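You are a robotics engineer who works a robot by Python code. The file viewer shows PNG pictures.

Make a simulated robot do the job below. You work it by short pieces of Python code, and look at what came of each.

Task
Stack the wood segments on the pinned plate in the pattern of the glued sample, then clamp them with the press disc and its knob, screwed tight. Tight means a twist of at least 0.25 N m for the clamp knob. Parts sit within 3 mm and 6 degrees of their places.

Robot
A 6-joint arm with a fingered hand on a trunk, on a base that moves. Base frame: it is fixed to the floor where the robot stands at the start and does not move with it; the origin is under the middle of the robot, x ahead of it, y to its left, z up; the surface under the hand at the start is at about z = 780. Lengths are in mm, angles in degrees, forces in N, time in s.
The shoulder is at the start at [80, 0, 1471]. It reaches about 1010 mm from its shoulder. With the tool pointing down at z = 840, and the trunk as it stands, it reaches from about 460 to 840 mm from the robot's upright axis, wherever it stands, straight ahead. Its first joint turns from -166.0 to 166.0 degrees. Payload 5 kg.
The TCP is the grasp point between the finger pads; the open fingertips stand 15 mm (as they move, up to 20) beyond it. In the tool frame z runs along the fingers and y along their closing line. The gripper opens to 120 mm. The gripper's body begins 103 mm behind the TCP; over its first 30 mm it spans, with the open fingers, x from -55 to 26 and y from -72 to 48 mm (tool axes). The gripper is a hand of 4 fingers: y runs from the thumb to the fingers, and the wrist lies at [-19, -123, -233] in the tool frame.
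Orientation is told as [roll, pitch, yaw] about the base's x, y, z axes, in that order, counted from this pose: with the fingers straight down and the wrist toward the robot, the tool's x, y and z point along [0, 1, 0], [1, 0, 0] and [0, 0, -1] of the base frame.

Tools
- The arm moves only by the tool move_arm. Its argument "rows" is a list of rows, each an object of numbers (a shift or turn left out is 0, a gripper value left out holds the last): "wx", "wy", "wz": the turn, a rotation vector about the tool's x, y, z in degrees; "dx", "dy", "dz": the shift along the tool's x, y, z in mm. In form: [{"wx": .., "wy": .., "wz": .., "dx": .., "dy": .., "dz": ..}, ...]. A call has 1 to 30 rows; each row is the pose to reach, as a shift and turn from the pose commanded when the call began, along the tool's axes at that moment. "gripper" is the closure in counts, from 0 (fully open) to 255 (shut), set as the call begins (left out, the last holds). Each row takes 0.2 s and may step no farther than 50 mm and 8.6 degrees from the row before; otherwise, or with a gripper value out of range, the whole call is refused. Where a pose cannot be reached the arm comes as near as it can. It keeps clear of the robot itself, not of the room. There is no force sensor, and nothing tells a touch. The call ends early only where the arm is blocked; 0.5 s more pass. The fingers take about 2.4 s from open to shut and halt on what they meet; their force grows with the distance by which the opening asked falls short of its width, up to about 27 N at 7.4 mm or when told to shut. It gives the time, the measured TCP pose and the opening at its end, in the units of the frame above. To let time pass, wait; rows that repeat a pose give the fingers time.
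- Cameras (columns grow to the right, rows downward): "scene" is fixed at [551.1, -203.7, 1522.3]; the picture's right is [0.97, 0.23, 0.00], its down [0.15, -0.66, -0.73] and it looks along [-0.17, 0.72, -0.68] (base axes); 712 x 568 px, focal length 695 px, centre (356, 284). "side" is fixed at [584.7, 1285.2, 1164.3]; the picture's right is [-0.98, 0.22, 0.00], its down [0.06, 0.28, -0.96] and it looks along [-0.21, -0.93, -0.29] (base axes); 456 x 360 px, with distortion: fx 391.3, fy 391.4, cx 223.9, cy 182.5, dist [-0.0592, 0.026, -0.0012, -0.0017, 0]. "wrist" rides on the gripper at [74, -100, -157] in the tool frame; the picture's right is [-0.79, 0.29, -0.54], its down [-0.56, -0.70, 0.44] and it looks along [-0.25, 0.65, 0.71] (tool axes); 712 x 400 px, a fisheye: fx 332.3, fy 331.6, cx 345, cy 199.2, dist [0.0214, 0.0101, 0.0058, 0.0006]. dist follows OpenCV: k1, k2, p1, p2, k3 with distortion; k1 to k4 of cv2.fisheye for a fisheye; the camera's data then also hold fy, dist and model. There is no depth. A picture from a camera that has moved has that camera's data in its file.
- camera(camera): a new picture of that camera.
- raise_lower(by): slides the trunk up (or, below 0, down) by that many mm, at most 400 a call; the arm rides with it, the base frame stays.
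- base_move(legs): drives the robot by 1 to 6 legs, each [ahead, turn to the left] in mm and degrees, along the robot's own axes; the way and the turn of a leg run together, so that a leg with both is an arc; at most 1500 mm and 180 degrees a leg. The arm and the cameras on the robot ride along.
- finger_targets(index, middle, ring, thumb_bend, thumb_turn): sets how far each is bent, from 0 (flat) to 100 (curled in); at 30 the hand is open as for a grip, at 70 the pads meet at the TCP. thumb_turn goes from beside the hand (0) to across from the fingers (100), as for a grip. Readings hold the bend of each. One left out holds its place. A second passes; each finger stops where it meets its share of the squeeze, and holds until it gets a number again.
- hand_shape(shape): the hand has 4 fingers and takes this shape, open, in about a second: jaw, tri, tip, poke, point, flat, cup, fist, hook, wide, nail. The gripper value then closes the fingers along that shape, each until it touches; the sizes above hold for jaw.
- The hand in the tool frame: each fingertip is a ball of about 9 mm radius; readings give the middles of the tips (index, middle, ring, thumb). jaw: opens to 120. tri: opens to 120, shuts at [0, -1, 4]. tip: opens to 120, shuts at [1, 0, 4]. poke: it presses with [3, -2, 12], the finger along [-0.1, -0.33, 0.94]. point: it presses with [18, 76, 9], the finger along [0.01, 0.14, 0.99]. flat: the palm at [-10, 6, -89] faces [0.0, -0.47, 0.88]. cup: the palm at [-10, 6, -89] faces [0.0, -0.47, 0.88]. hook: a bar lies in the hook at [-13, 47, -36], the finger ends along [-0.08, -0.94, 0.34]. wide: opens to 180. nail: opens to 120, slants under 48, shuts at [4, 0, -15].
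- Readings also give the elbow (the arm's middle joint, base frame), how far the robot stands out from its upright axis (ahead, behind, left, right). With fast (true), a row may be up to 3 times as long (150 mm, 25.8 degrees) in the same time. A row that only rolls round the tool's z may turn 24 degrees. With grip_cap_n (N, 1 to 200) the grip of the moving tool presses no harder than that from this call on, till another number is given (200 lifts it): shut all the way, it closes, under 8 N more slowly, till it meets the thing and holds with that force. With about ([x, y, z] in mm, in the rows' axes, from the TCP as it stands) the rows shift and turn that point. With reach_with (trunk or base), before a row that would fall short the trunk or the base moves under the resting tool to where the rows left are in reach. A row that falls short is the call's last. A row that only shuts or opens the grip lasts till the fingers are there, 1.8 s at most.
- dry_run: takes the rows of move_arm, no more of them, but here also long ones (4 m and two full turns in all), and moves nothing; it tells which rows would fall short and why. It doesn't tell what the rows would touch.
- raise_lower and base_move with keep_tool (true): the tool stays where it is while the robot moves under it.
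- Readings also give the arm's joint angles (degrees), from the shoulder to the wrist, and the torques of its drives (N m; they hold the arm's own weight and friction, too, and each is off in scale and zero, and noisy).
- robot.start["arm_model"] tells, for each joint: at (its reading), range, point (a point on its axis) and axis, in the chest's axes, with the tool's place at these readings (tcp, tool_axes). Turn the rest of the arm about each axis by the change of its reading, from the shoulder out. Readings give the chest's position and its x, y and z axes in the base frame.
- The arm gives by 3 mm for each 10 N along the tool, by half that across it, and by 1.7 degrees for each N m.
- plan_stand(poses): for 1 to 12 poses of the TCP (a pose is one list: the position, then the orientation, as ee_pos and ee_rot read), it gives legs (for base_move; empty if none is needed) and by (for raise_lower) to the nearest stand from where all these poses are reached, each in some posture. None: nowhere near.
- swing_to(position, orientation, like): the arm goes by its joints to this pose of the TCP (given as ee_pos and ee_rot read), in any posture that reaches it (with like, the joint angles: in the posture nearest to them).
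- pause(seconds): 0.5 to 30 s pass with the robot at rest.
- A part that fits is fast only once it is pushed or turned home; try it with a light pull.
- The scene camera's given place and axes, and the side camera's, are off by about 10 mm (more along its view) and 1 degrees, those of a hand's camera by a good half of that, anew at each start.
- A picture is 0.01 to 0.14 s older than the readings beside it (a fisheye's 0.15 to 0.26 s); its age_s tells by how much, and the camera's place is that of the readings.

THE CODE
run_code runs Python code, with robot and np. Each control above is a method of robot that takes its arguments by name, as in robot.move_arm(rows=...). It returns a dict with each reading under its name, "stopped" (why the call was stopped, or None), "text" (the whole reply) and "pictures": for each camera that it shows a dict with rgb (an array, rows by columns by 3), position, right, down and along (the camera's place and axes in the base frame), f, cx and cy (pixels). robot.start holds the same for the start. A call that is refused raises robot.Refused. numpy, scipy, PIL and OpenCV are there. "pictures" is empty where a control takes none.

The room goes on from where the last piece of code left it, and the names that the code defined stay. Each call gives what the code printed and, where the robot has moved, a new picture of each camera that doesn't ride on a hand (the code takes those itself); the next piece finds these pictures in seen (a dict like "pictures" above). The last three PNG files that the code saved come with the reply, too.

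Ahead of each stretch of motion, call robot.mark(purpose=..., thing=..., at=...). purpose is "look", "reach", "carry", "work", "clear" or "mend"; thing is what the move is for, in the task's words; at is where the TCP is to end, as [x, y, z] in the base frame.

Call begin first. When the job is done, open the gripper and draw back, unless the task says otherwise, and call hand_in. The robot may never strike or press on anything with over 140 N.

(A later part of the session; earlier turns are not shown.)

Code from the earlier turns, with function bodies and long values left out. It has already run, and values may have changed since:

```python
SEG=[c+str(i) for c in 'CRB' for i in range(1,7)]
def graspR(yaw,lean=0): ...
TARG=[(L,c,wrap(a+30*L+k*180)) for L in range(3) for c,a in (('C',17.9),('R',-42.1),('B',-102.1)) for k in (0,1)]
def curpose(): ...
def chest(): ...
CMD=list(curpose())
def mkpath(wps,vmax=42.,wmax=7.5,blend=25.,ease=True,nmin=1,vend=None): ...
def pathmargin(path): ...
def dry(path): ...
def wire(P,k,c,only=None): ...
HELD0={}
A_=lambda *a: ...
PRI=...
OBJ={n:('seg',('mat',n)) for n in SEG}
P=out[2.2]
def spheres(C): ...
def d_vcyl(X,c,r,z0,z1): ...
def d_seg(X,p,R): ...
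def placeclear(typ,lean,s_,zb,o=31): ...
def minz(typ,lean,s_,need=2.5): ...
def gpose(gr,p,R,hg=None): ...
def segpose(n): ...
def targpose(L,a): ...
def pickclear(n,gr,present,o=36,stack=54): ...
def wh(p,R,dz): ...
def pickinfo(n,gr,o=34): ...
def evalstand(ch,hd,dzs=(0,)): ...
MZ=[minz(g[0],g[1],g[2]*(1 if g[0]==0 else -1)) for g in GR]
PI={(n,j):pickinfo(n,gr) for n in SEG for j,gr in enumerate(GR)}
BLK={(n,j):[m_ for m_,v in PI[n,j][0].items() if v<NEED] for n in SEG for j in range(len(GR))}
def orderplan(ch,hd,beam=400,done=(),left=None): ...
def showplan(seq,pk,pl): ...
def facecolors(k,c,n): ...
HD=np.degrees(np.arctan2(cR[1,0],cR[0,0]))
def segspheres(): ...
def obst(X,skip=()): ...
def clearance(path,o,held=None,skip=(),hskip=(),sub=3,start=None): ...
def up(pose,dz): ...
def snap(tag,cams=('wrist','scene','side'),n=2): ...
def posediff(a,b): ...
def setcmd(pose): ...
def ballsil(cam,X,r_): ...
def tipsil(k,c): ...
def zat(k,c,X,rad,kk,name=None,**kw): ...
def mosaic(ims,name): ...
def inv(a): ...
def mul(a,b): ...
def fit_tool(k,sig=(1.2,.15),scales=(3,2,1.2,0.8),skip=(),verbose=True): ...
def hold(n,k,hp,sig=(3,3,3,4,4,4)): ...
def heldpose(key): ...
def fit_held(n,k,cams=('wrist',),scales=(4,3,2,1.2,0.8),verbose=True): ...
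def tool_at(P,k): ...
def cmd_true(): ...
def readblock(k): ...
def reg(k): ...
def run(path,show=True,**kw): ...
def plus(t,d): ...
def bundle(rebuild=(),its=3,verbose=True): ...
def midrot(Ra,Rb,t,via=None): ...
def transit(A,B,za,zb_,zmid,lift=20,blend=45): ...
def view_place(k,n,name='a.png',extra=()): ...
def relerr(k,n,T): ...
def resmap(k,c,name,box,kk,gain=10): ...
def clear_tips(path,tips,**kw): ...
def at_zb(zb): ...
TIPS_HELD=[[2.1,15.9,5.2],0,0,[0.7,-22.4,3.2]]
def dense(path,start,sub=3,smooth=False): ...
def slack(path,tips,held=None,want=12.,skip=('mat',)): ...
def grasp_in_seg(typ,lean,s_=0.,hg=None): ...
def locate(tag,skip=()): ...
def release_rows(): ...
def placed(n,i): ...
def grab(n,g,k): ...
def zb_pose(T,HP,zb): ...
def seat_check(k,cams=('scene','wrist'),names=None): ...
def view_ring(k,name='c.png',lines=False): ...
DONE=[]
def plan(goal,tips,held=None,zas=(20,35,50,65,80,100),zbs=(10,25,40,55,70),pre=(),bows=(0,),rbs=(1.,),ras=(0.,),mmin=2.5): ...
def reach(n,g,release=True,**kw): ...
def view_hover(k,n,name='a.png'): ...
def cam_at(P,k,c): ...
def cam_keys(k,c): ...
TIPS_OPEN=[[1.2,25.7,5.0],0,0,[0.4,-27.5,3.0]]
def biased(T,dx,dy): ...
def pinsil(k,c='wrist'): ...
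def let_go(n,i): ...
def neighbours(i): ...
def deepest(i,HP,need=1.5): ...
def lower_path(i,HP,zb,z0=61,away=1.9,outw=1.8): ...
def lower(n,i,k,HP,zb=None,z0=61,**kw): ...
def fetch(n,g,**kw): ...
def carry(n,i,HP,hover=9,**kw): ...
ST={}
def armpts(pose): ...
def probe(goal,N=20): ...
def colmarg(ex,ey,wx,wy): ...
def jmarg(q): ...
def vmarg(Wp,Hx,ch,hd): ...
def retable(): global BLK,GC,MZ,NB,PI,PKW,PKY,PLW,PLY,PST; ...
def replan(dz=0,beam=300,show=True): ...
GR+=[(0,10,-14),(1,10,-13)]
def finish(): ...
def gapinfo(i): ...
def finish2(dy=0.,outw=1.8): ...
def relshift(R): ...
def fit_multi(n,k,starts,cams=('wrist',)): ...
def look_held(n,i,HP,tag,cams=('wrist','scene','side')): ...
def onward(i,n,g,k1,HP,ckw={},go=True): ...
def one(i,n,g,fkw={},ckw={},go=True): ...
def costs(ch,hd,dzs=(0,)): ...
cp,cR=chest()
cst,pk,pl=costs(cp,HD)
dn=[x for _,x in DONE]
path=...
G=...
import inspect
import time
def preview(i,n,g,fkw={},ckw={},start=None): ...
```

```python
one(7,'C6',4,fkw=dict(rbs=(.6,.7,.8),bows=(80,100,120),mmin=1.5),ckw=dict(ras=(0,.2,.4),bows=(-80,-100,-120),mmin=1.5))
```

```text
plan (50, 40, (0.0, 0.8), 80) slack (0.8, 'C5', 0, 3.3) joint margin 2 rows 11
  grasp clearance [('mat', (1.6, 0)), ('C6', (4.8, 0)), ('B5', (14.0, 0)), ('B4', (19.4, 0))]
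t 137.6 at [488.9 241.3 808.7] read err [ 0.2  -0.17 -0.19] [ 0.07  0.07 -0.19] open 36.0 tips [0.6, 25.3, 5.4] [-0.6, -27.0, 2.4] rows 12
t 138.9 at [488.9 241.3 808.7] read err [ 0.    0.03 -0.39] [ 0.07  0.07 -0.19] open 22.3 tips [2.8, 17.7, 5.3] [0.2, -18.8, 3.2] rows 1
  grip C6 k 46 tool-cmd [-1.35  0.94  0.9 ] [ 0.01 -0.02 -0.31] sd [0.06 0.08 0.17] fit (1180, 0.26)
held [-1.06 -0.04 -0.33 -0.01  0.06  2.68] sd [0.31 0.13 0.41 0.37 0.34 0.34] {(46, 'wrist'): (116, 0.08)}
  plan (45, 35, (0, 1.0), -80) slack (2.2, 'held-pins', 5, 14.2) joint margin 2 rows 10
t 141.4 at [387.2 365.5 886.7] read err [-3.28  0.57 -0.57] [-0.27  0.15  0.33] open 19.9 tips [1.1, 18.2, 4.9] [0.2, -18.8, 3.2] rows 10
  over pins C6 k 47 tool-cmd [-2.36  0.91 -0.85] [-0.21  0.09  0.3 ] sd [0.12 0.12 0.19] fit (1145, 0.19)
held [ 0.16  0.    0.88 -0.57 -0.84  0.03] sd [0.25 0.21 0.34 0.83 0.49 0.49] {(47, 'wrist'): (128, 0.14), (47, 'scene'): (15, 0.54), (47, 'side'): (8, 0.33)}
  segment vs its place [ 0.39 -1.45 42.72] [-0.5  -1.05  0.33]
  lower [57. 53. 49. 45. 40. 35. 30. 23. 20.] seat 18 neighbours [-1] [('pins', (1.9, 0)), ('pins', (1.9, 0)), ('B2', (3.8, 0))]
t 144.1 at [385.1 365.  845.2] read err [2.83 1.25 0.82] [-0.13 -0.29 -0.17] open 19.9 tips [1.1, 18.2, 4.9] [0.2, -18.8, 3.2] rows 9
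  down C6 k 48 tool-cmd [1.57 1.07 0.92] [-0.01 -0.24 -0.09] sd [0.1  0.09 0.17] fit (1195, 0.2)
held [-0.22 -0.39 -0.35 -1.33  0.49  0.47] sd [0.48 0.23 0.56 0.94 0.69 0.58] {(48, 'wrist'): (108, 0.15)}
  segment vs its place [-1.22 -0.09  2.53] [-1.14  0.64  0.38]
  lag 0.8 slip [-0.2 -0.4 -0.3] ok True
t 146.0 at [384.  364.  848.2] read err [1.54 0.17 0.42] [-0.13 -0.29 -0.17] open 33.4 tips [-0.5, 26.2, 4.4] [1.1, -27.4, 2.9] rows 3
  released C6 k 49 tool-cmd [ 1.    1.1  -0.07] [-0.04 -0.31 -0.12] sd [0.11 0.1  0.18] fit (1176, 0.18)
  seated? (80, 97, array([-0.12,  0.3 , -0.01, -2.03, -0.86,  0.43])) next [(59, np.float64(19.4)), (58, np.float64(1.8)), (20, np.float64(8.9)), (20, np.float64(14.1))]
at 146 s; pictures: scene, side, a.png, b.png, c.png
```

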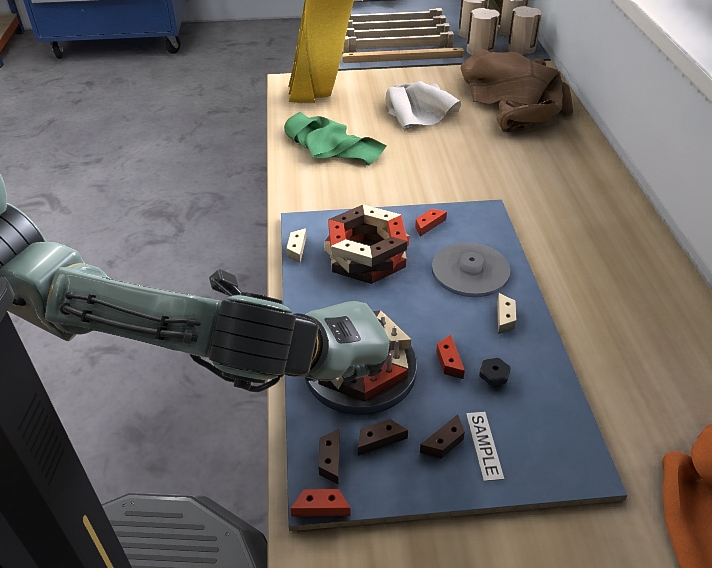

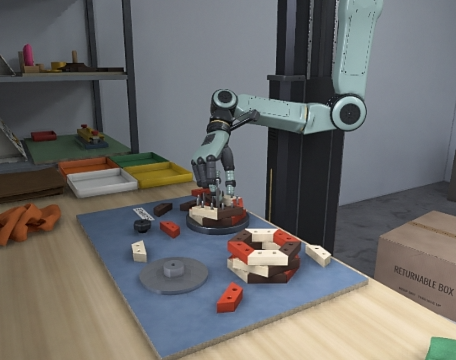

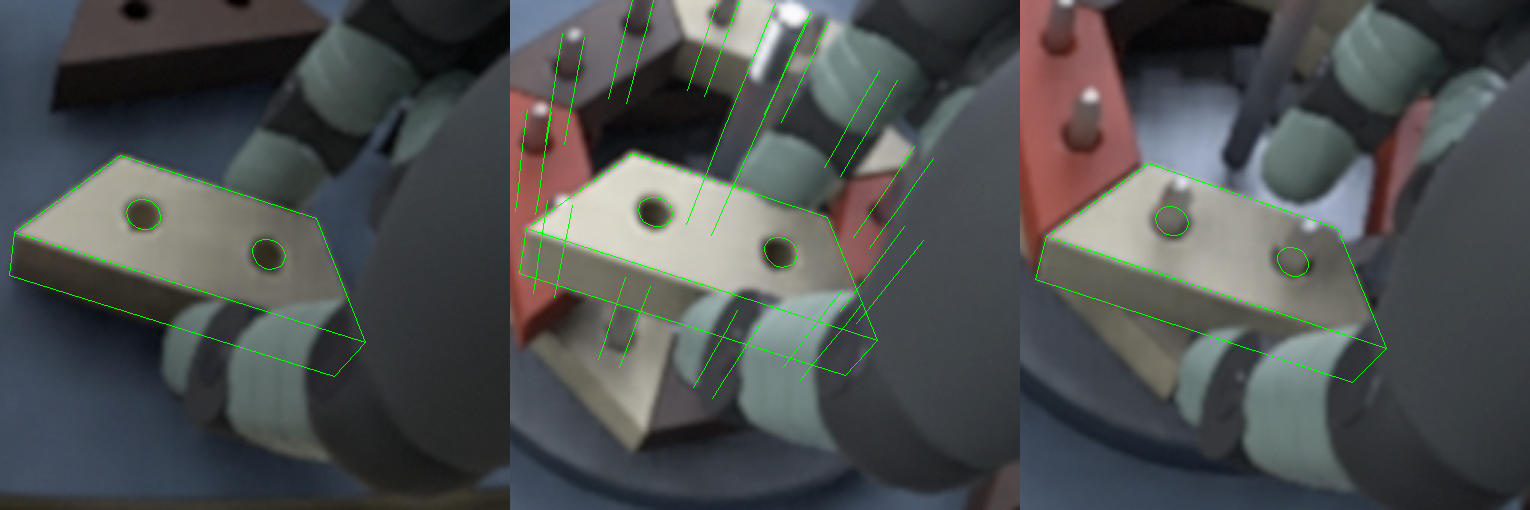

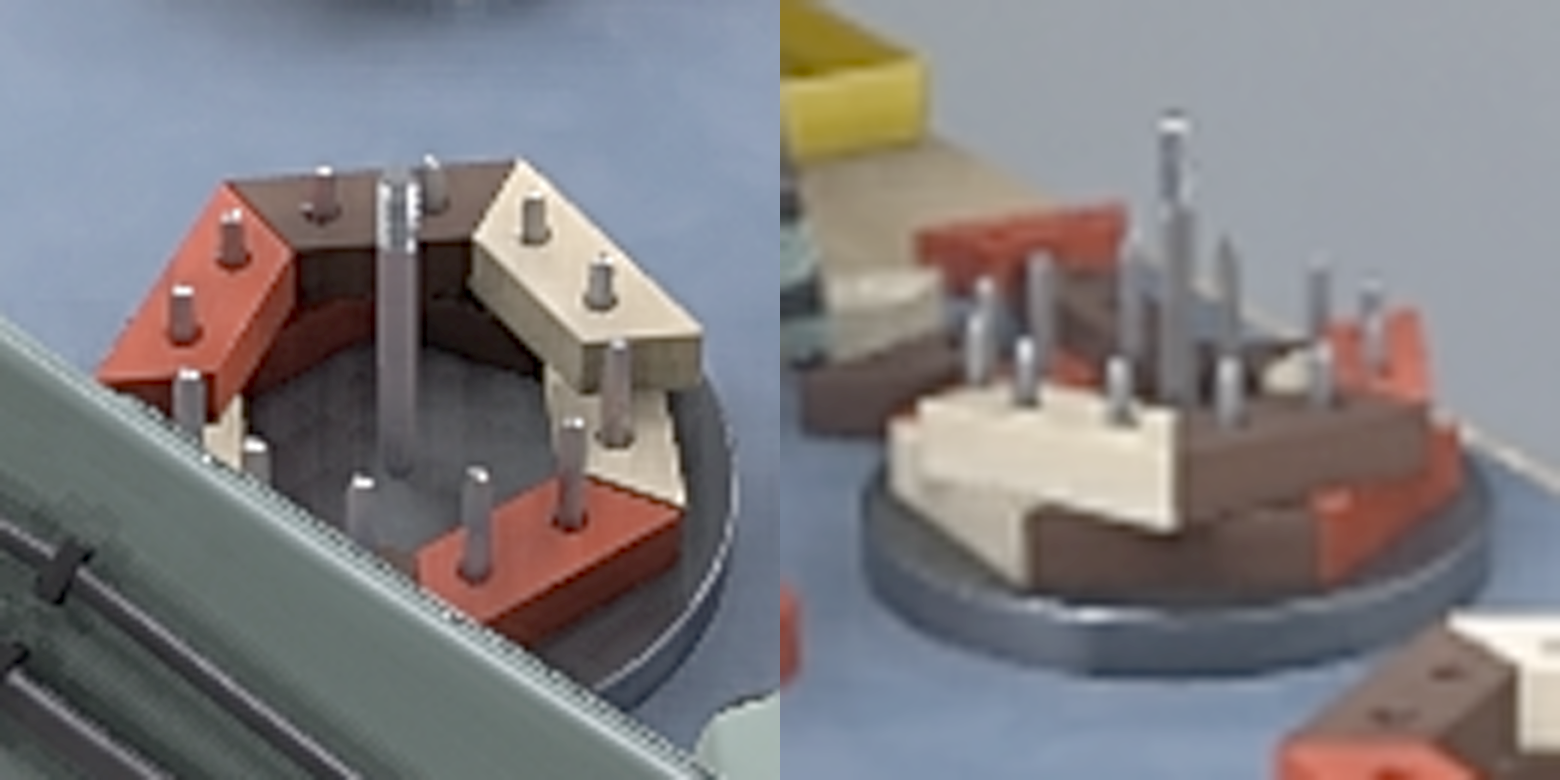

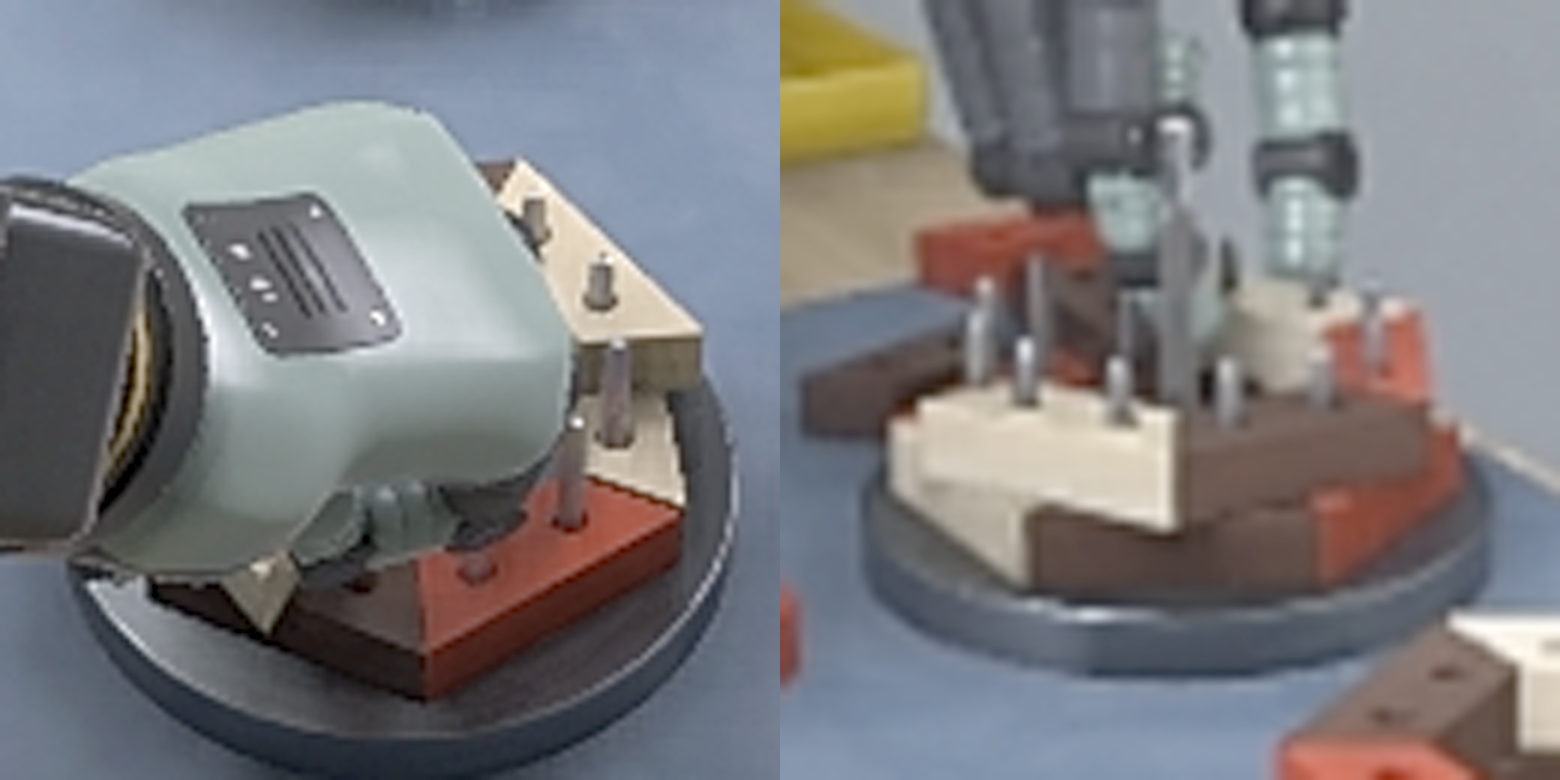

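```python
print([(j,GR[j],PI['R3',j]) for j in range(len(GR))])
print(MZ)
preview(8,'R3',6,dict(rbs=(1,.7),ras=(0,),bows=(0,40,-40)),dict(ras=(0,.15),bows=(0,40,-40)))
```

```text
[(0, (0, 15, -11), ({'C4': np.float64(65.77159370958628), 'C5': np.float64(59.016899734502616), 'R2': np.float64(58.77667726446924), 'R4': np.float64(53.237951670551276), 'B2': np.float64(116.78939204816825), 'B4': np.float64(89.74210103001575), 'B5': np.float64(48.09074784187392)}, [np.float64(3.4442917496942904), np.float64(3.4442917496942904), np.float64(3.4442917496942904)])), (1, (0, 20, -10), ({'C4': np.float64(65.98837751320528), 'C5': np.float64(56.431358128971084), 'R2': np.float64(57.85553061469507), 'R4': np.float64(51.303915314834946), 'B2': np.float64(115.82151563073458), 'B4': np.float64(87.29350764019308), 'B5': np.float64(44.41744370647653)}, [np.float64(2.9325808707175547), np.float64(2.9325808707175547), np.float64(2.9325808707175547)])), (2, (0, 27, -9), ({'C4': np.float64(66.4890571882315), 'C5': np.float64(53.184033008208054), 'R2': np.float64(56.936635125351174), 'R4': np.float64(48.94856313320009), 'B2': np.float64(114.85404565287406), 'B4': np.float64(82.32101569620292), 'B5': np.float64(39.02473900321217)}, [np.float64(-0.9732857920528861), np.float64(-0.9732857920528861), np.float64(-0.9732857920528861)])), (3, (1, 15, -11), ({'C4': np.float64(44.31206148486753), 'C5': np.float64(114.95548396449651), 'R2': np.float64(20.34476996090146), 'R4': np.float64(64.92054095456905), 'B2': np.float64(55.55851578159138), 'B4': np.float64(119.92870649335241), 'B5': np.float64(104.63141772888423)}, [np.float64(6.817599169542525), np.float64(6.817599169542525), np.float64(6.817599169542525)])), (4, (1, 20, -10), ({'C4': np.float64(43.615102497503635), 'C5': np.float64(114.66333343950686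), 'R2': np.float64(16.438901519740313), 'R4': np.float64(65.0672357021312), 'B2': np.float64(52.58914013688663), 'B4': np.float64(120.17423832630169), 'B5': np.float64(103.63233503199277)}, [np.float64(6.686197032013428), np.float64(6.686197032013428), np.float64(6.686197032013428)])), (5, (1, 27, -9), ({'C4': np.float64(42.289164082436216), 'C5': np.float64(113.75993321009248), 'R2': np.float64(10.486208859693235), 'R4': np.float64(65.32413521460968), 'B2': np.float64(48.570493792416784), 'B4': np.float64(120.0018570046949), 'B5': np.float64(102.6284832706061)}, [np.float64(6.465358773922185), np.float64(6.465358773922185), np.float64(6.465358773922185)])), (6, (0, -15, 10), ({'C4': np.float64(47.6574000324037), 'C5': np.float64(99.24061798023902), 'R2': np.float64(35.131148622293615), 'R4': np.float64(69.17065295953059), 'B2': np.float64(84.24029856348086), 'B4': np.float64(117.81004449100777), 'B5': np.float64(94.93071904070102)}, [np.float64(4.225802156085697), np.float64(4.225802156085697), np.float64(1.0476360334578896)])), (7, (0, -25, 9), ({'C4': np.float64(45.76451450906054), 'C5': np.float64(107.25116235200997), 'R2': np.float64(31.495752940679644), 'R4': np.float64(69.48128610346996), 'B2': np.float64(75.1238002451111), 'B4': np.float64(118.21443628459261), 'B5': np.float64(101.47869594524191)}, [np.float64(3.7971318326569943), np.float64(3.7971318326569943), np.float64(0.29835528198863415)])), (8, (1, -30, 10), ({'C4': np.float64(65.76718973190036), 'C5': np.float64(68.32457861505635), 'R2': np.float64(56.90986258934859), 'R4': np.float64(53.17927716113026), 'B2': np.float64(114.72769479259553), 'B4': np.float64(81.5890803837742), 'B5': np.float64(63.016265270557454)}, [np.float64(-4.494233401715744), np.float64(-4.494233401715744), np.float64(-4.494233401715744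)])), (9, (1, -36, 9), ({'C4': np.float64(65.59040540459293), 'C5': np.float64(62.40185178025307), 'R2': np.float64(55.920612774433266), 'R4': np.float64(51.318577523604596), 'B2': np.float64(116.09401570448217), 'B4': np.float64(78.69776838488227), 'B5': np.float64(55.619431742187516)}, [np.float64(-5.659472612230374), np.float64(-5.659472612230374), np.float64(-5.659472612230374)])), (10, (0, 10, -14), ({'C4': np.float64(66.93784628000518), 'C5': np.float64(60.568339688882375), 'R2': np.float64(61.54446932978698), 'R4': np.float64(54.90333849424776), 'B2': np.float64(119.20091076146826), 'B4': np.float64(90.21799175259801), 'B5': np.float64(50.42663223963417)}, [np.float64(2.1975385130467817), np.float64(2.1975385130467817), np.float64(2.1975385130467817)])), (11, (1, 10, -13), ({'C4': np.float64(44.4959098764152), 'C5': np.float64(115.50067692983652), 'R2': np.float64(24.03461253195838), 'R4': np.float64(64.98902128328098), 'B2': np.float64(58.01922386151962), 'B4': np.float64(120.44943196809605), 'B5': np.float64(106.62525276452631)}, [np.float64(6.96031509783192), np.float64(6.96031509783192), np.float64(6.96031509783192)]))]
[4, 6, 6, 20, 24, 28, 12, 12, 40, 40, 2, 16]
  plan (50, 70, (0, 1), -40) slack (0.8, 'C6', 0, 3.6) joint margin 22 rows 11
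every row is in reach
fingertips at the last pose, as now be
  grasp clearance [('mat', (1.4, 0)), ('plate', (4.7, 0)), ('R3', (4.8, 0)), ('C5', (7.4, 0))]
  plan (65, 10, (0, 1.0), 0) slack (1.7, 'held-pins', 6, 13.4) joint margin 28 rows 9
took 14.859939098358154
at 146 s; pictures: scene, side
```

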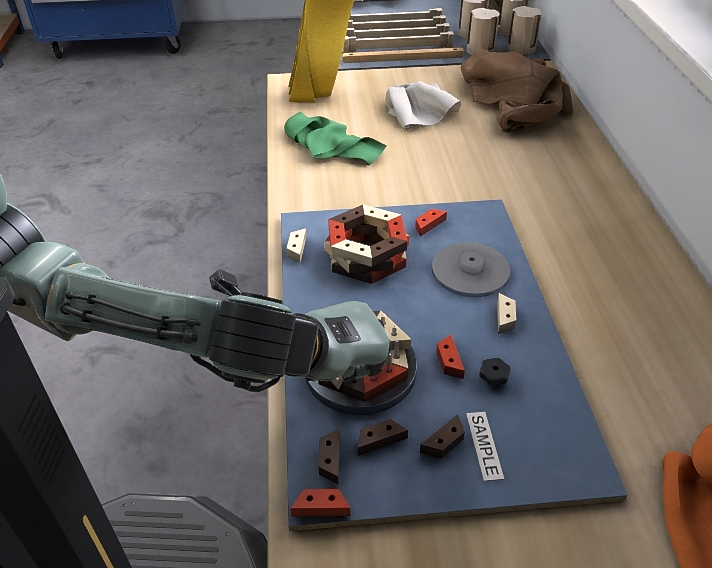

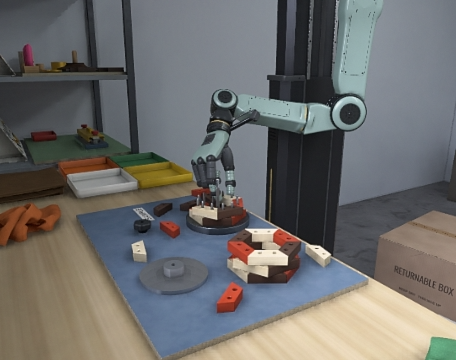

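```python
one(8,'R3',6,fkw=dict(rbs=(1,.7),ras=(0,),bows=(0,-40)),ckw=dict(ras=(0,.15),bows=(0,40,-40)))
```

```text
plan (50, 70, (0, 1), -40) slack (0.8, 'C6', 0, 3.6) joint margin 22 rows 11
  grasp clearance [('mat', (1.4, 0)), ('plate', (4.7, 0)), ('R3', (4.8, 0)), ('C5', (7.4, 0))]
t 148.8 at [524.8 456.8 809.2] read err [-0.74  0.96 -0.02] [-0.05  0.07  0.2 ] open 33.4 tips [-0.5, 26.2, 4.4] [1.1, -27.4, 2.9] rows 12
t 150.3 at [524.8 456.8 809.2] read err [-0.44  1.06  0.08] [-0.05  0.07  0.2 ] open 17.0 tips [1.0, 17.7, 4.6] [-1.5, -20.7, 3.6] rows 1
  grip R3 k 50 tool-cmd [-0.16 -0.16 -0.02] [-0.04  0.03  0.23] sd [0.08 0.1  0.08] fit (441, 0.18)
held [-1.18 -0.71 -0.05 -0.1   0.02  3.37] sd [0.51 0.39 0.54 0.38 0.38 0.54] {(50, 'wrist'): (94, 0.24)}
  plan (65, 10, (0, 1.0), 0) slack (2.1, 'held-pins', 6, 13.4) joint margin 26 rows 9
t 152.6 at [462.9 408.1 886.1] read err [-1.24  2.14  0.44] [ 0.09 -0.08 -0.34] open 17.2 tips [2.0, 15.8, 5.0] [-1.0, -21.9, 3.8] rows 9
  over pins R3 k 51 tool-cmd [-1.42  1.09 -0.22] [ 0.1  -0.07 -0.05] sd [0.09 0.09 0.11] fit (569, 0.19)
held [-0.58  0.48  0.3   0.94  1.21 -1.42] sd [0.2  0.24 0.16 0.53 0.82 0.36] {(51, 'wrist'): (91, 0.31), (51, 'scene'): (70, 0.16), (51, 'side'): (4, 0.28)}
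  segment vs its place [-1.03  1.53 42.74] [ 1.06  1.16 -1.47]
  lower [57. 53. 49. 45. 40. 35. 30. 22. 18.] seat 18 neighbours [1] [('C3', (1.3, 0)), ('C5', (2.9, 0)), ('C5', (3.7, 0))]
t 155.2 at [462.6 407.9 843. ] read err [ 1.37 -0.92  0.04] [-0.17  0.16 -0.23] open 17.6 tips [2.3, 15.9, 4.4] [-0.1, -22.0, 3.3] rows 9
  down R3 k 52 tool-cmd [ 0.07 -1.98  1.09] [-0.17  0.19  0.  ] sd [0.07 0.07 0.1 ] fit (469, 0.18)
held [ 0.31  0.76 -0.26 -0.55  0.11 -0.47] sd [0.68 0.65 0.7  1.24 1.39 1.27] {(52, 'wrist'): (55, 0.11)}
  segment vs its place [ 1.67 -1.03  0.79] [-0.76  0.26 -0.47]
  lag 0.0 slip [ 0.3  0.8 -0.3] ok True
t 156.9 at [462.6 407.9 846. ] read err [ 0.77 -0.82 -0.96] [-0.08  0.14 -0.13] open 32.0 tips [-0.3, 25.8, 5.5] [-0.1, -27.2, 3.5] rows 3
  released R3 k 53 tool-cmd [ 0.42 -1.66 -4.19] [-0.07  0.14  0.02] sd [0.08 0.07 0.11] fit (451, 0.2)
  seated? (35, 39, array([ 0.33,  0.29,  0.08, -0.05,  0.41, -0.78])) next [(33, np.float64(0.2)), (7, np.float64(7.2)), (6, np.float64(17.2)), (4, np.float64(16.0))]
at 157 s; pictures: scene, side, a.png, b.png, c.png
```

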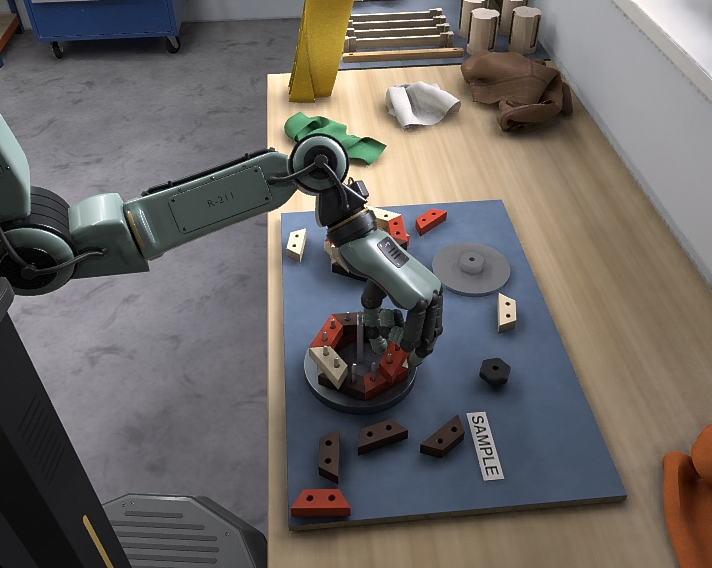

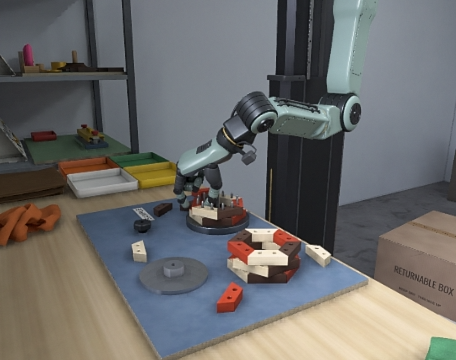

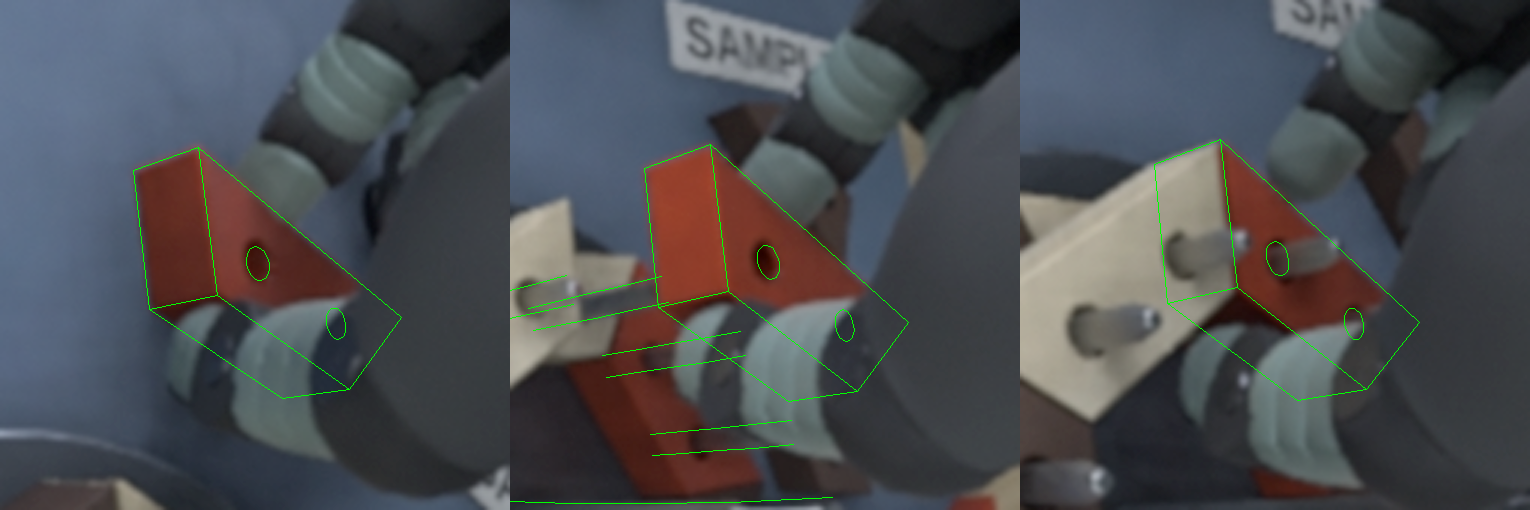

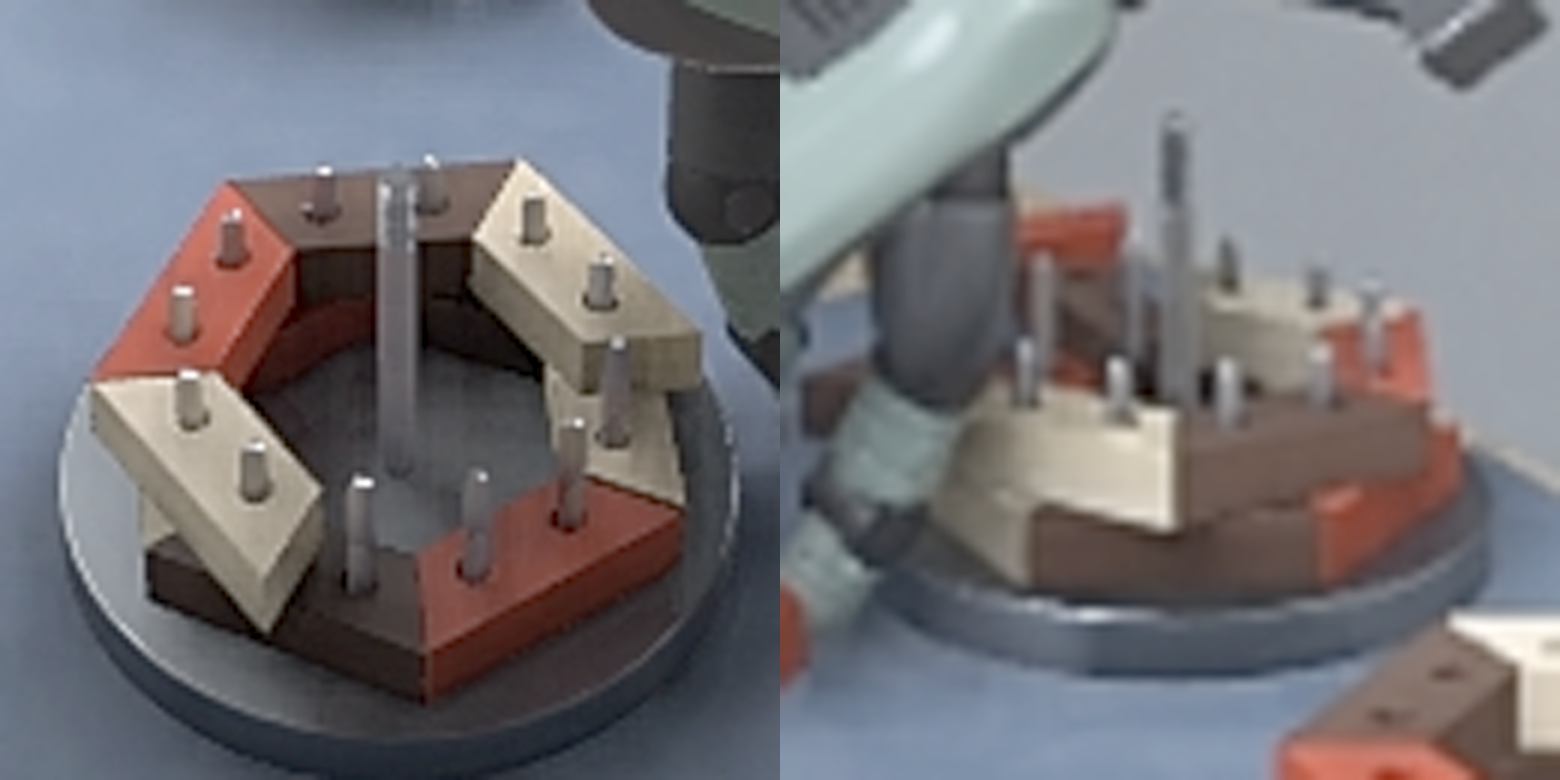

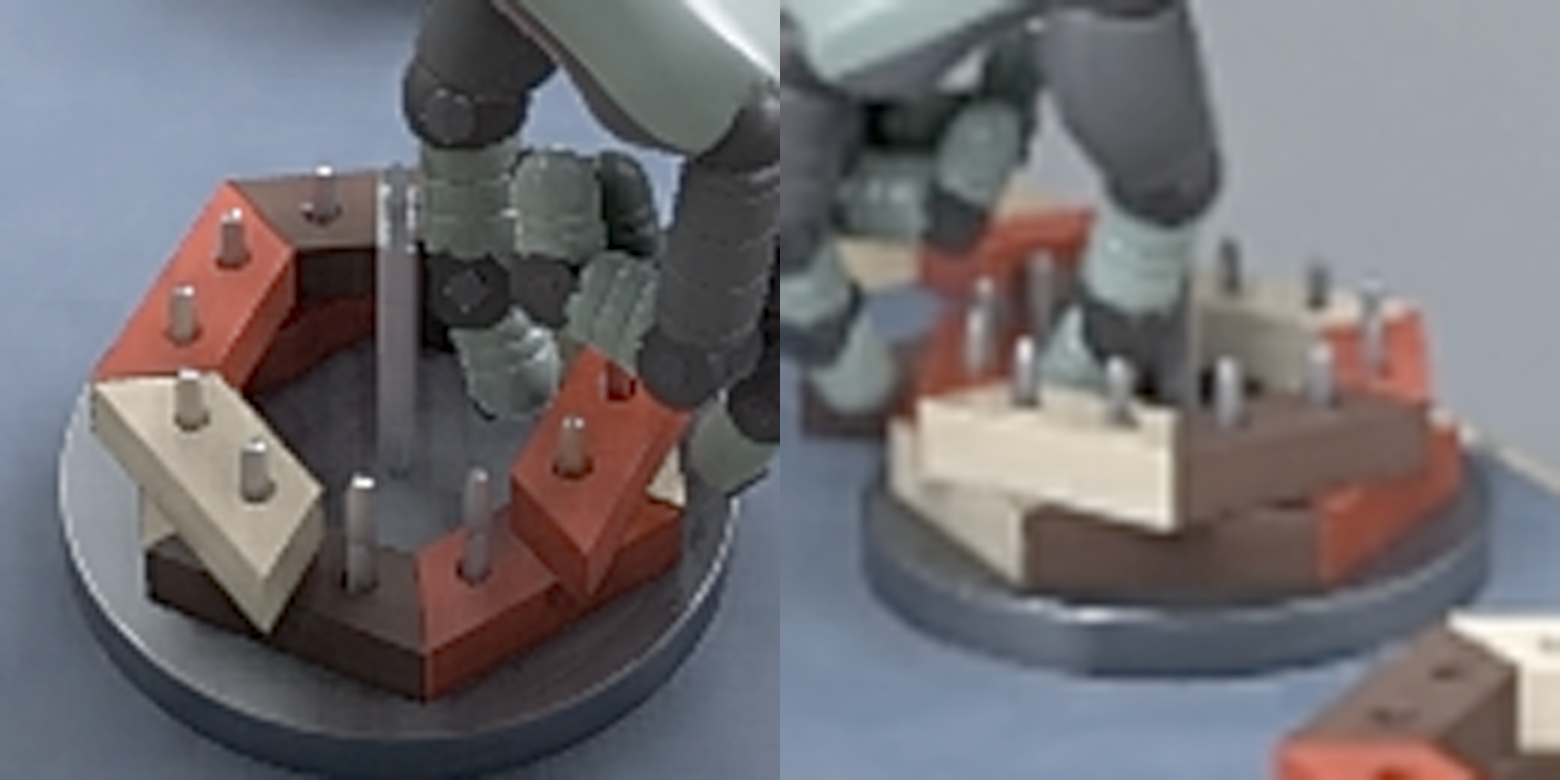

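```python
print(posediff(cmd_true(),curpose()))
preview(10,'B4',1,dict(rbs=(1,.7),ras=(0,),bows=(0,40,-40)),dict(ras=(0,.15),bows=(0,40,-40)))
```

```text
(array([ 0.55, -0.39,  1.2 ]), array([-0.03, -0.06,  0.18]))
  plan (65, 40, (0, 1), 40) slack (0.8, 'C5', 0, 4.1) joint margin 25 rows 12
every row is in reach
fingertips at the last pose, as now be
  grasp clearance [('mat', (1.6, 0)), ('B4', (4.8, 0)), ('plate', (4.9, 0)), ('B2', (11.1, 0))]
  plan (65, 10, (0, 1.0), 0) slack (1.4, 'pins', 3, 13.4) joint margin 18 rows 6
took 20.016088724136353
at 157 s; pictures: scene, side
```

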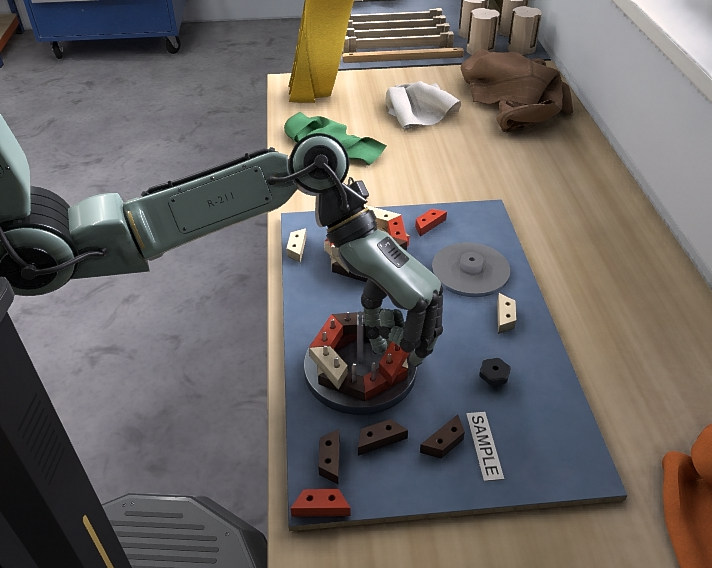

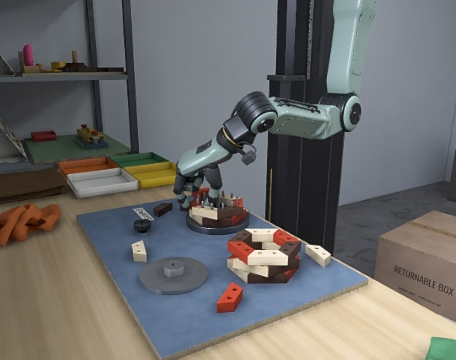

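```python
one(10,'B4',1,fkw=dict(rbs=(1,.7),ras=(0,),bows=(0,40)),ckw=dict(ras=(0,.15),bows=(0,40,-40)),go=False)
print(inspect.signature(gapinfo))
seat_check(ST['k'],names=['C6','R3'])
print(gapinfo(10))
```

```text
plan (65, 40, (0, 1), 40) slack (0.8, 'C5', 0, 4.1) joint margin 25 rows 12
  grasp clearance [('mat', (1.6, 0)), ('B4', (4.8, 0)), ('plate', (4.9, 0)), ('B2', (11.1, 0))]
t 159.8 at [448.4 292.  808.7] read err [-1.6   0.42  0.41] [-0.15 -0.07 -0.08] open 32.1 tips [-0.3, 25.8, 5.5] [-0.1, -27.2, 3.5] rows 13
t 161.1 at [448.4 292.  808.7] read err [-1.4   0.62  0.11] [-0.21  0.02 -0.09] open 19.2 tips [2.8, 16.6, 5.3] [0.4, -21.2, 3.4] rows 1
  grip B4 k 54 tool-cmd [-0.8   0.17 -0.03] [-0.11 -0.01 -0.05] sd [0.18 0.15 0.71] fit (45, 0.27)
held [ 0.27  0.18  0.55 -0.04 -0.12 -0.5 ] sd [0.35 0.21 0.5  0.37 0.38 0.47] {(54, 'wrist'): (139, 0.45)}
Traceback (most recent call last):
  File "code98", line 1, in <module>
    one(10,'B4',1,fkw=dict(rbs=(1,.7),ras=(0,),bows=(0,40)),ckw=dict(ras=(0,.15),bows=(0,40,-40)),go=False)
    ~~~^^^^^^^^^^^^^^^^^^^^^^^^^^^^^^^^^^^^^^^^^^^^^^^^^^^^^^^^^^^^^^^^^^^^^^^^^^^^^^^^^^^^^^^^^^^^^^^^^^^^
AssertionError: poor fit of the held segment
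at 161 s; pictures: scene, side
```

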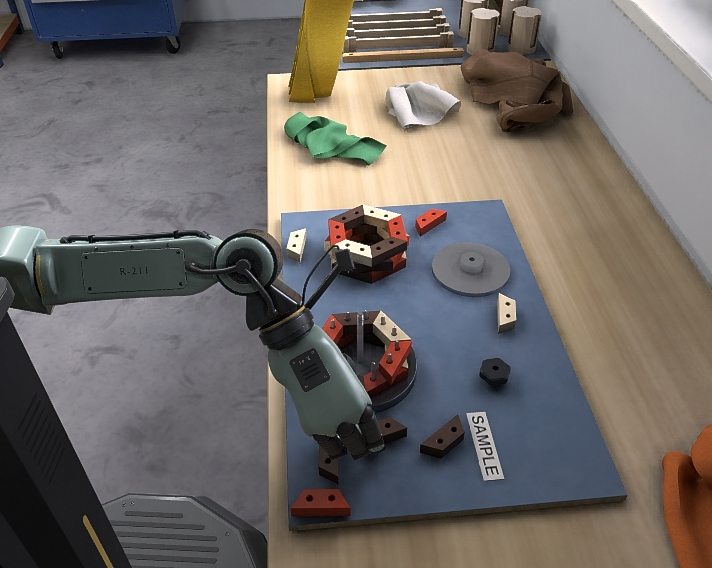

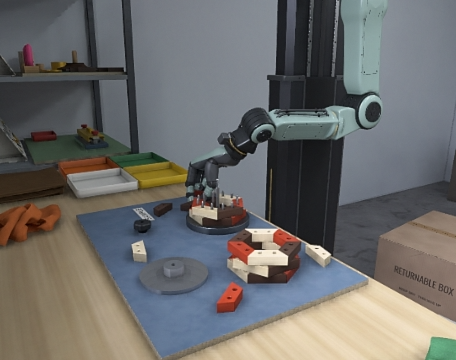

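```python
k=54; key='h54'; print('B4' in OBJ)
im0=zat(k,'wrist',tool_at(P,k)[0],85,4,gamma=0.6,grid=0,lines=wire(P,k,'wrist',['B4']))
B=fit_multi('B4',k,[np.zeros(6),A_(-1.5,0,0,0,0,3),A_(-1.5,0,0,0,0,-3),A_(-1.5,0,0,0,0,0),A_(1.5,0,0,0,0,3),A_(1.5,0,0,0,0,-3),A_(0,0,0,0,0,5),A_(0,0,0,0,0,-5)])
im1=zat(k,'wrist',tool_at(P,k)[0],85,4,gamma=0.6,grid=0,lines=wire(P,k,'wrist',['B4']))
im2=zat(k,'wrist',tool_at(P,k)[0],85,4,gamma=0.6,grid=0)
mosaic([im0,im1,im2],'a.png')
```

```text
False
held [ 0.27  0.18  0.56 -0.04 -0.12 -0.5 ] sd [0.35 0.21 0.5  0.37 0.38 0.47] {(54, 'wrist'): (140, 0.46)}
at 161 s; pictures: none, as the robot has not moved
```

View /workdir/runs/start0/a.png

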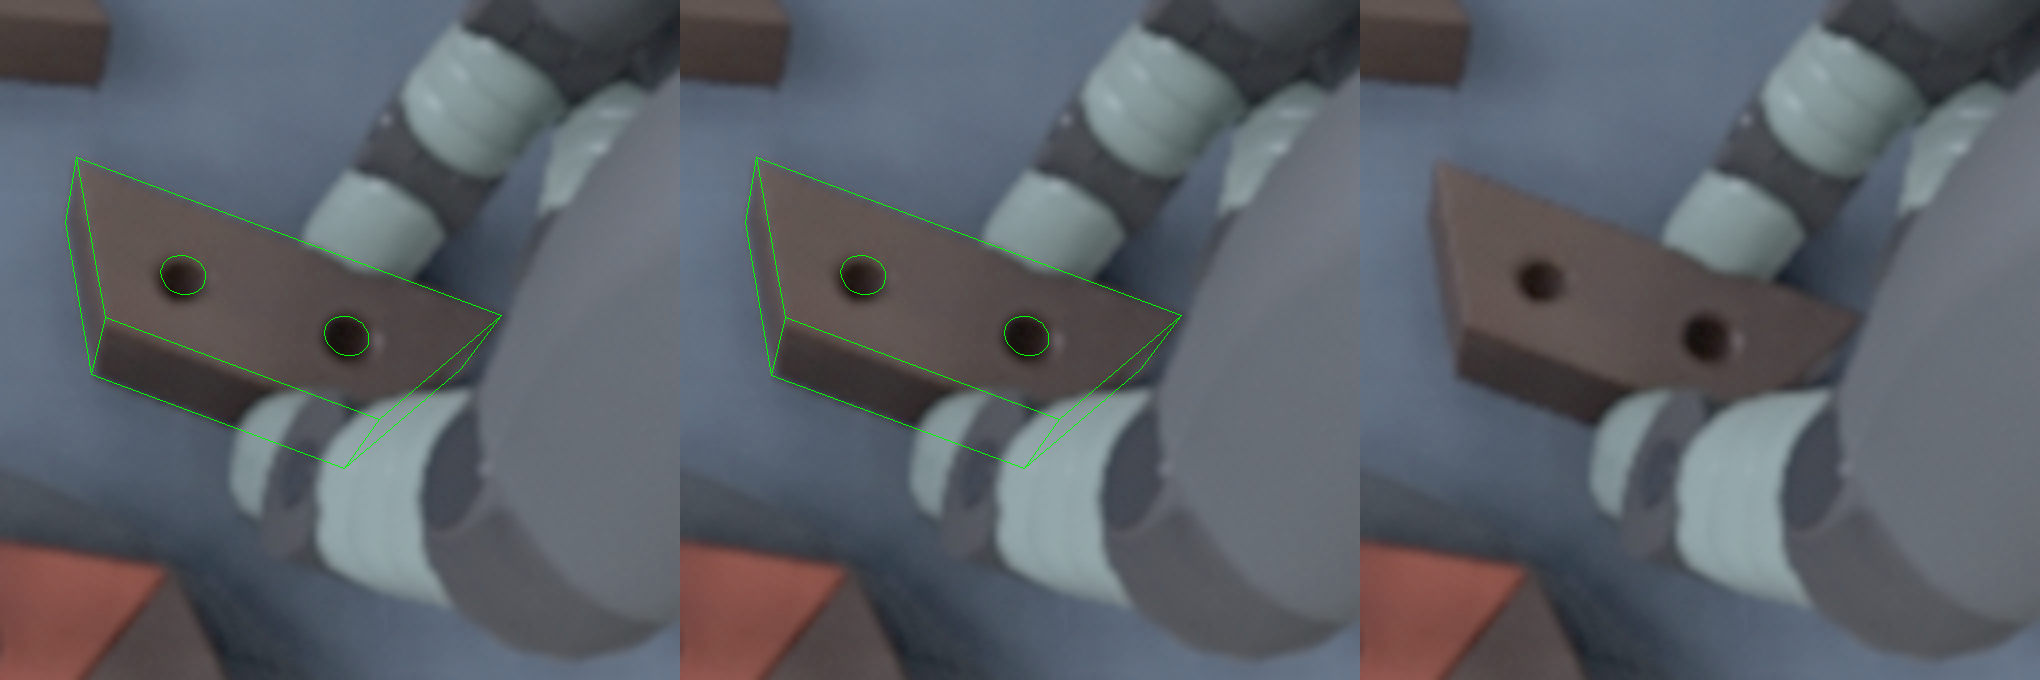

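```python
PRI[key]=(0,A_(3,2,2,3,3,4))
B=fit_multi('B4',k,[P[key].copy(),np.zeros(6),A_(-1.5,0,0,0,3,0),A_(-1.5,0,0,0,-3,0)])
print(posediff(heldpose(key),HELD0[key]))
```

```text
held [-0.8   0.02  2.68 -0.72 -2.47 -0.98] sd [0.56 0.21 0.81 0.91 1.1  0.61] {(54, 'wrist'): (148, 0.26)}
(array([ 0.93, -0.72, -2.59]), array([-2.67, -0.66,  0.05]))
at 161 s; pictures: none, as the robot has not moved
```

```python
onward(10,'B4',1,54,heldpose('h54'),dict(ras=(0,.15),bows=(0,40,-40)),go=False)
seat_check(ST['k'],names=['C6','R3'])
print(gapinfo(10))
```

```text
plan (65, 10, (0, 1.0), 0) slack (0.4, 'pins', 4, 11.8) joint margin 19 rows 6
t 162.8 at [414.3 357.2 883. ] read err [-1.52  0.73  1.57] [-0.15 -0.01  0.01] open 18.3 tips [2.8, 16.6, 5.3] [0.4, -21.2, 3.4] rows 6
  over pins B4 k 55 tool-cmd [-2.09  0.41  0.39] [-0.03  0.02  0.03] sd [0.24 0.2  0.49] fit (109, 0.46)
held [ 1.9   0.02  1.75  0.62 -0.31  0.03] sd [0.21 0.17 0.17 0.6  0.97 0.4 ] {(55, 'wrist'): (116, 0.37), (55, 'scene'): (55, 0.3), (55, 'side'): (7, 0.98)}
  segment vs its place [ 1.27 -0.62 44.66] [ 0.59 -0.34  0.05]
  seat C6 [ 0.22  0.94  1.83 -3.56 -2.18 -0.69] sd z 0.5 {(55, 'scene'): (24, 0.11), (55, 'wrist'): (32, 0.52)}
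  seat R3 [ 0.57  0.4   1.01  1.16  1.84 -0.52] sd z 0.3 {(55, 'scene'): (69, 0.29), (55, 'wrist'): (57, 0.82)}
  gap to C6 side -1.0 [-1.28 -1.6 ]
  gap to R3 side 1.0 [0.68 0.94]
None
at 163 s; pictures: scene, side, a.png, b.png, c.png
```

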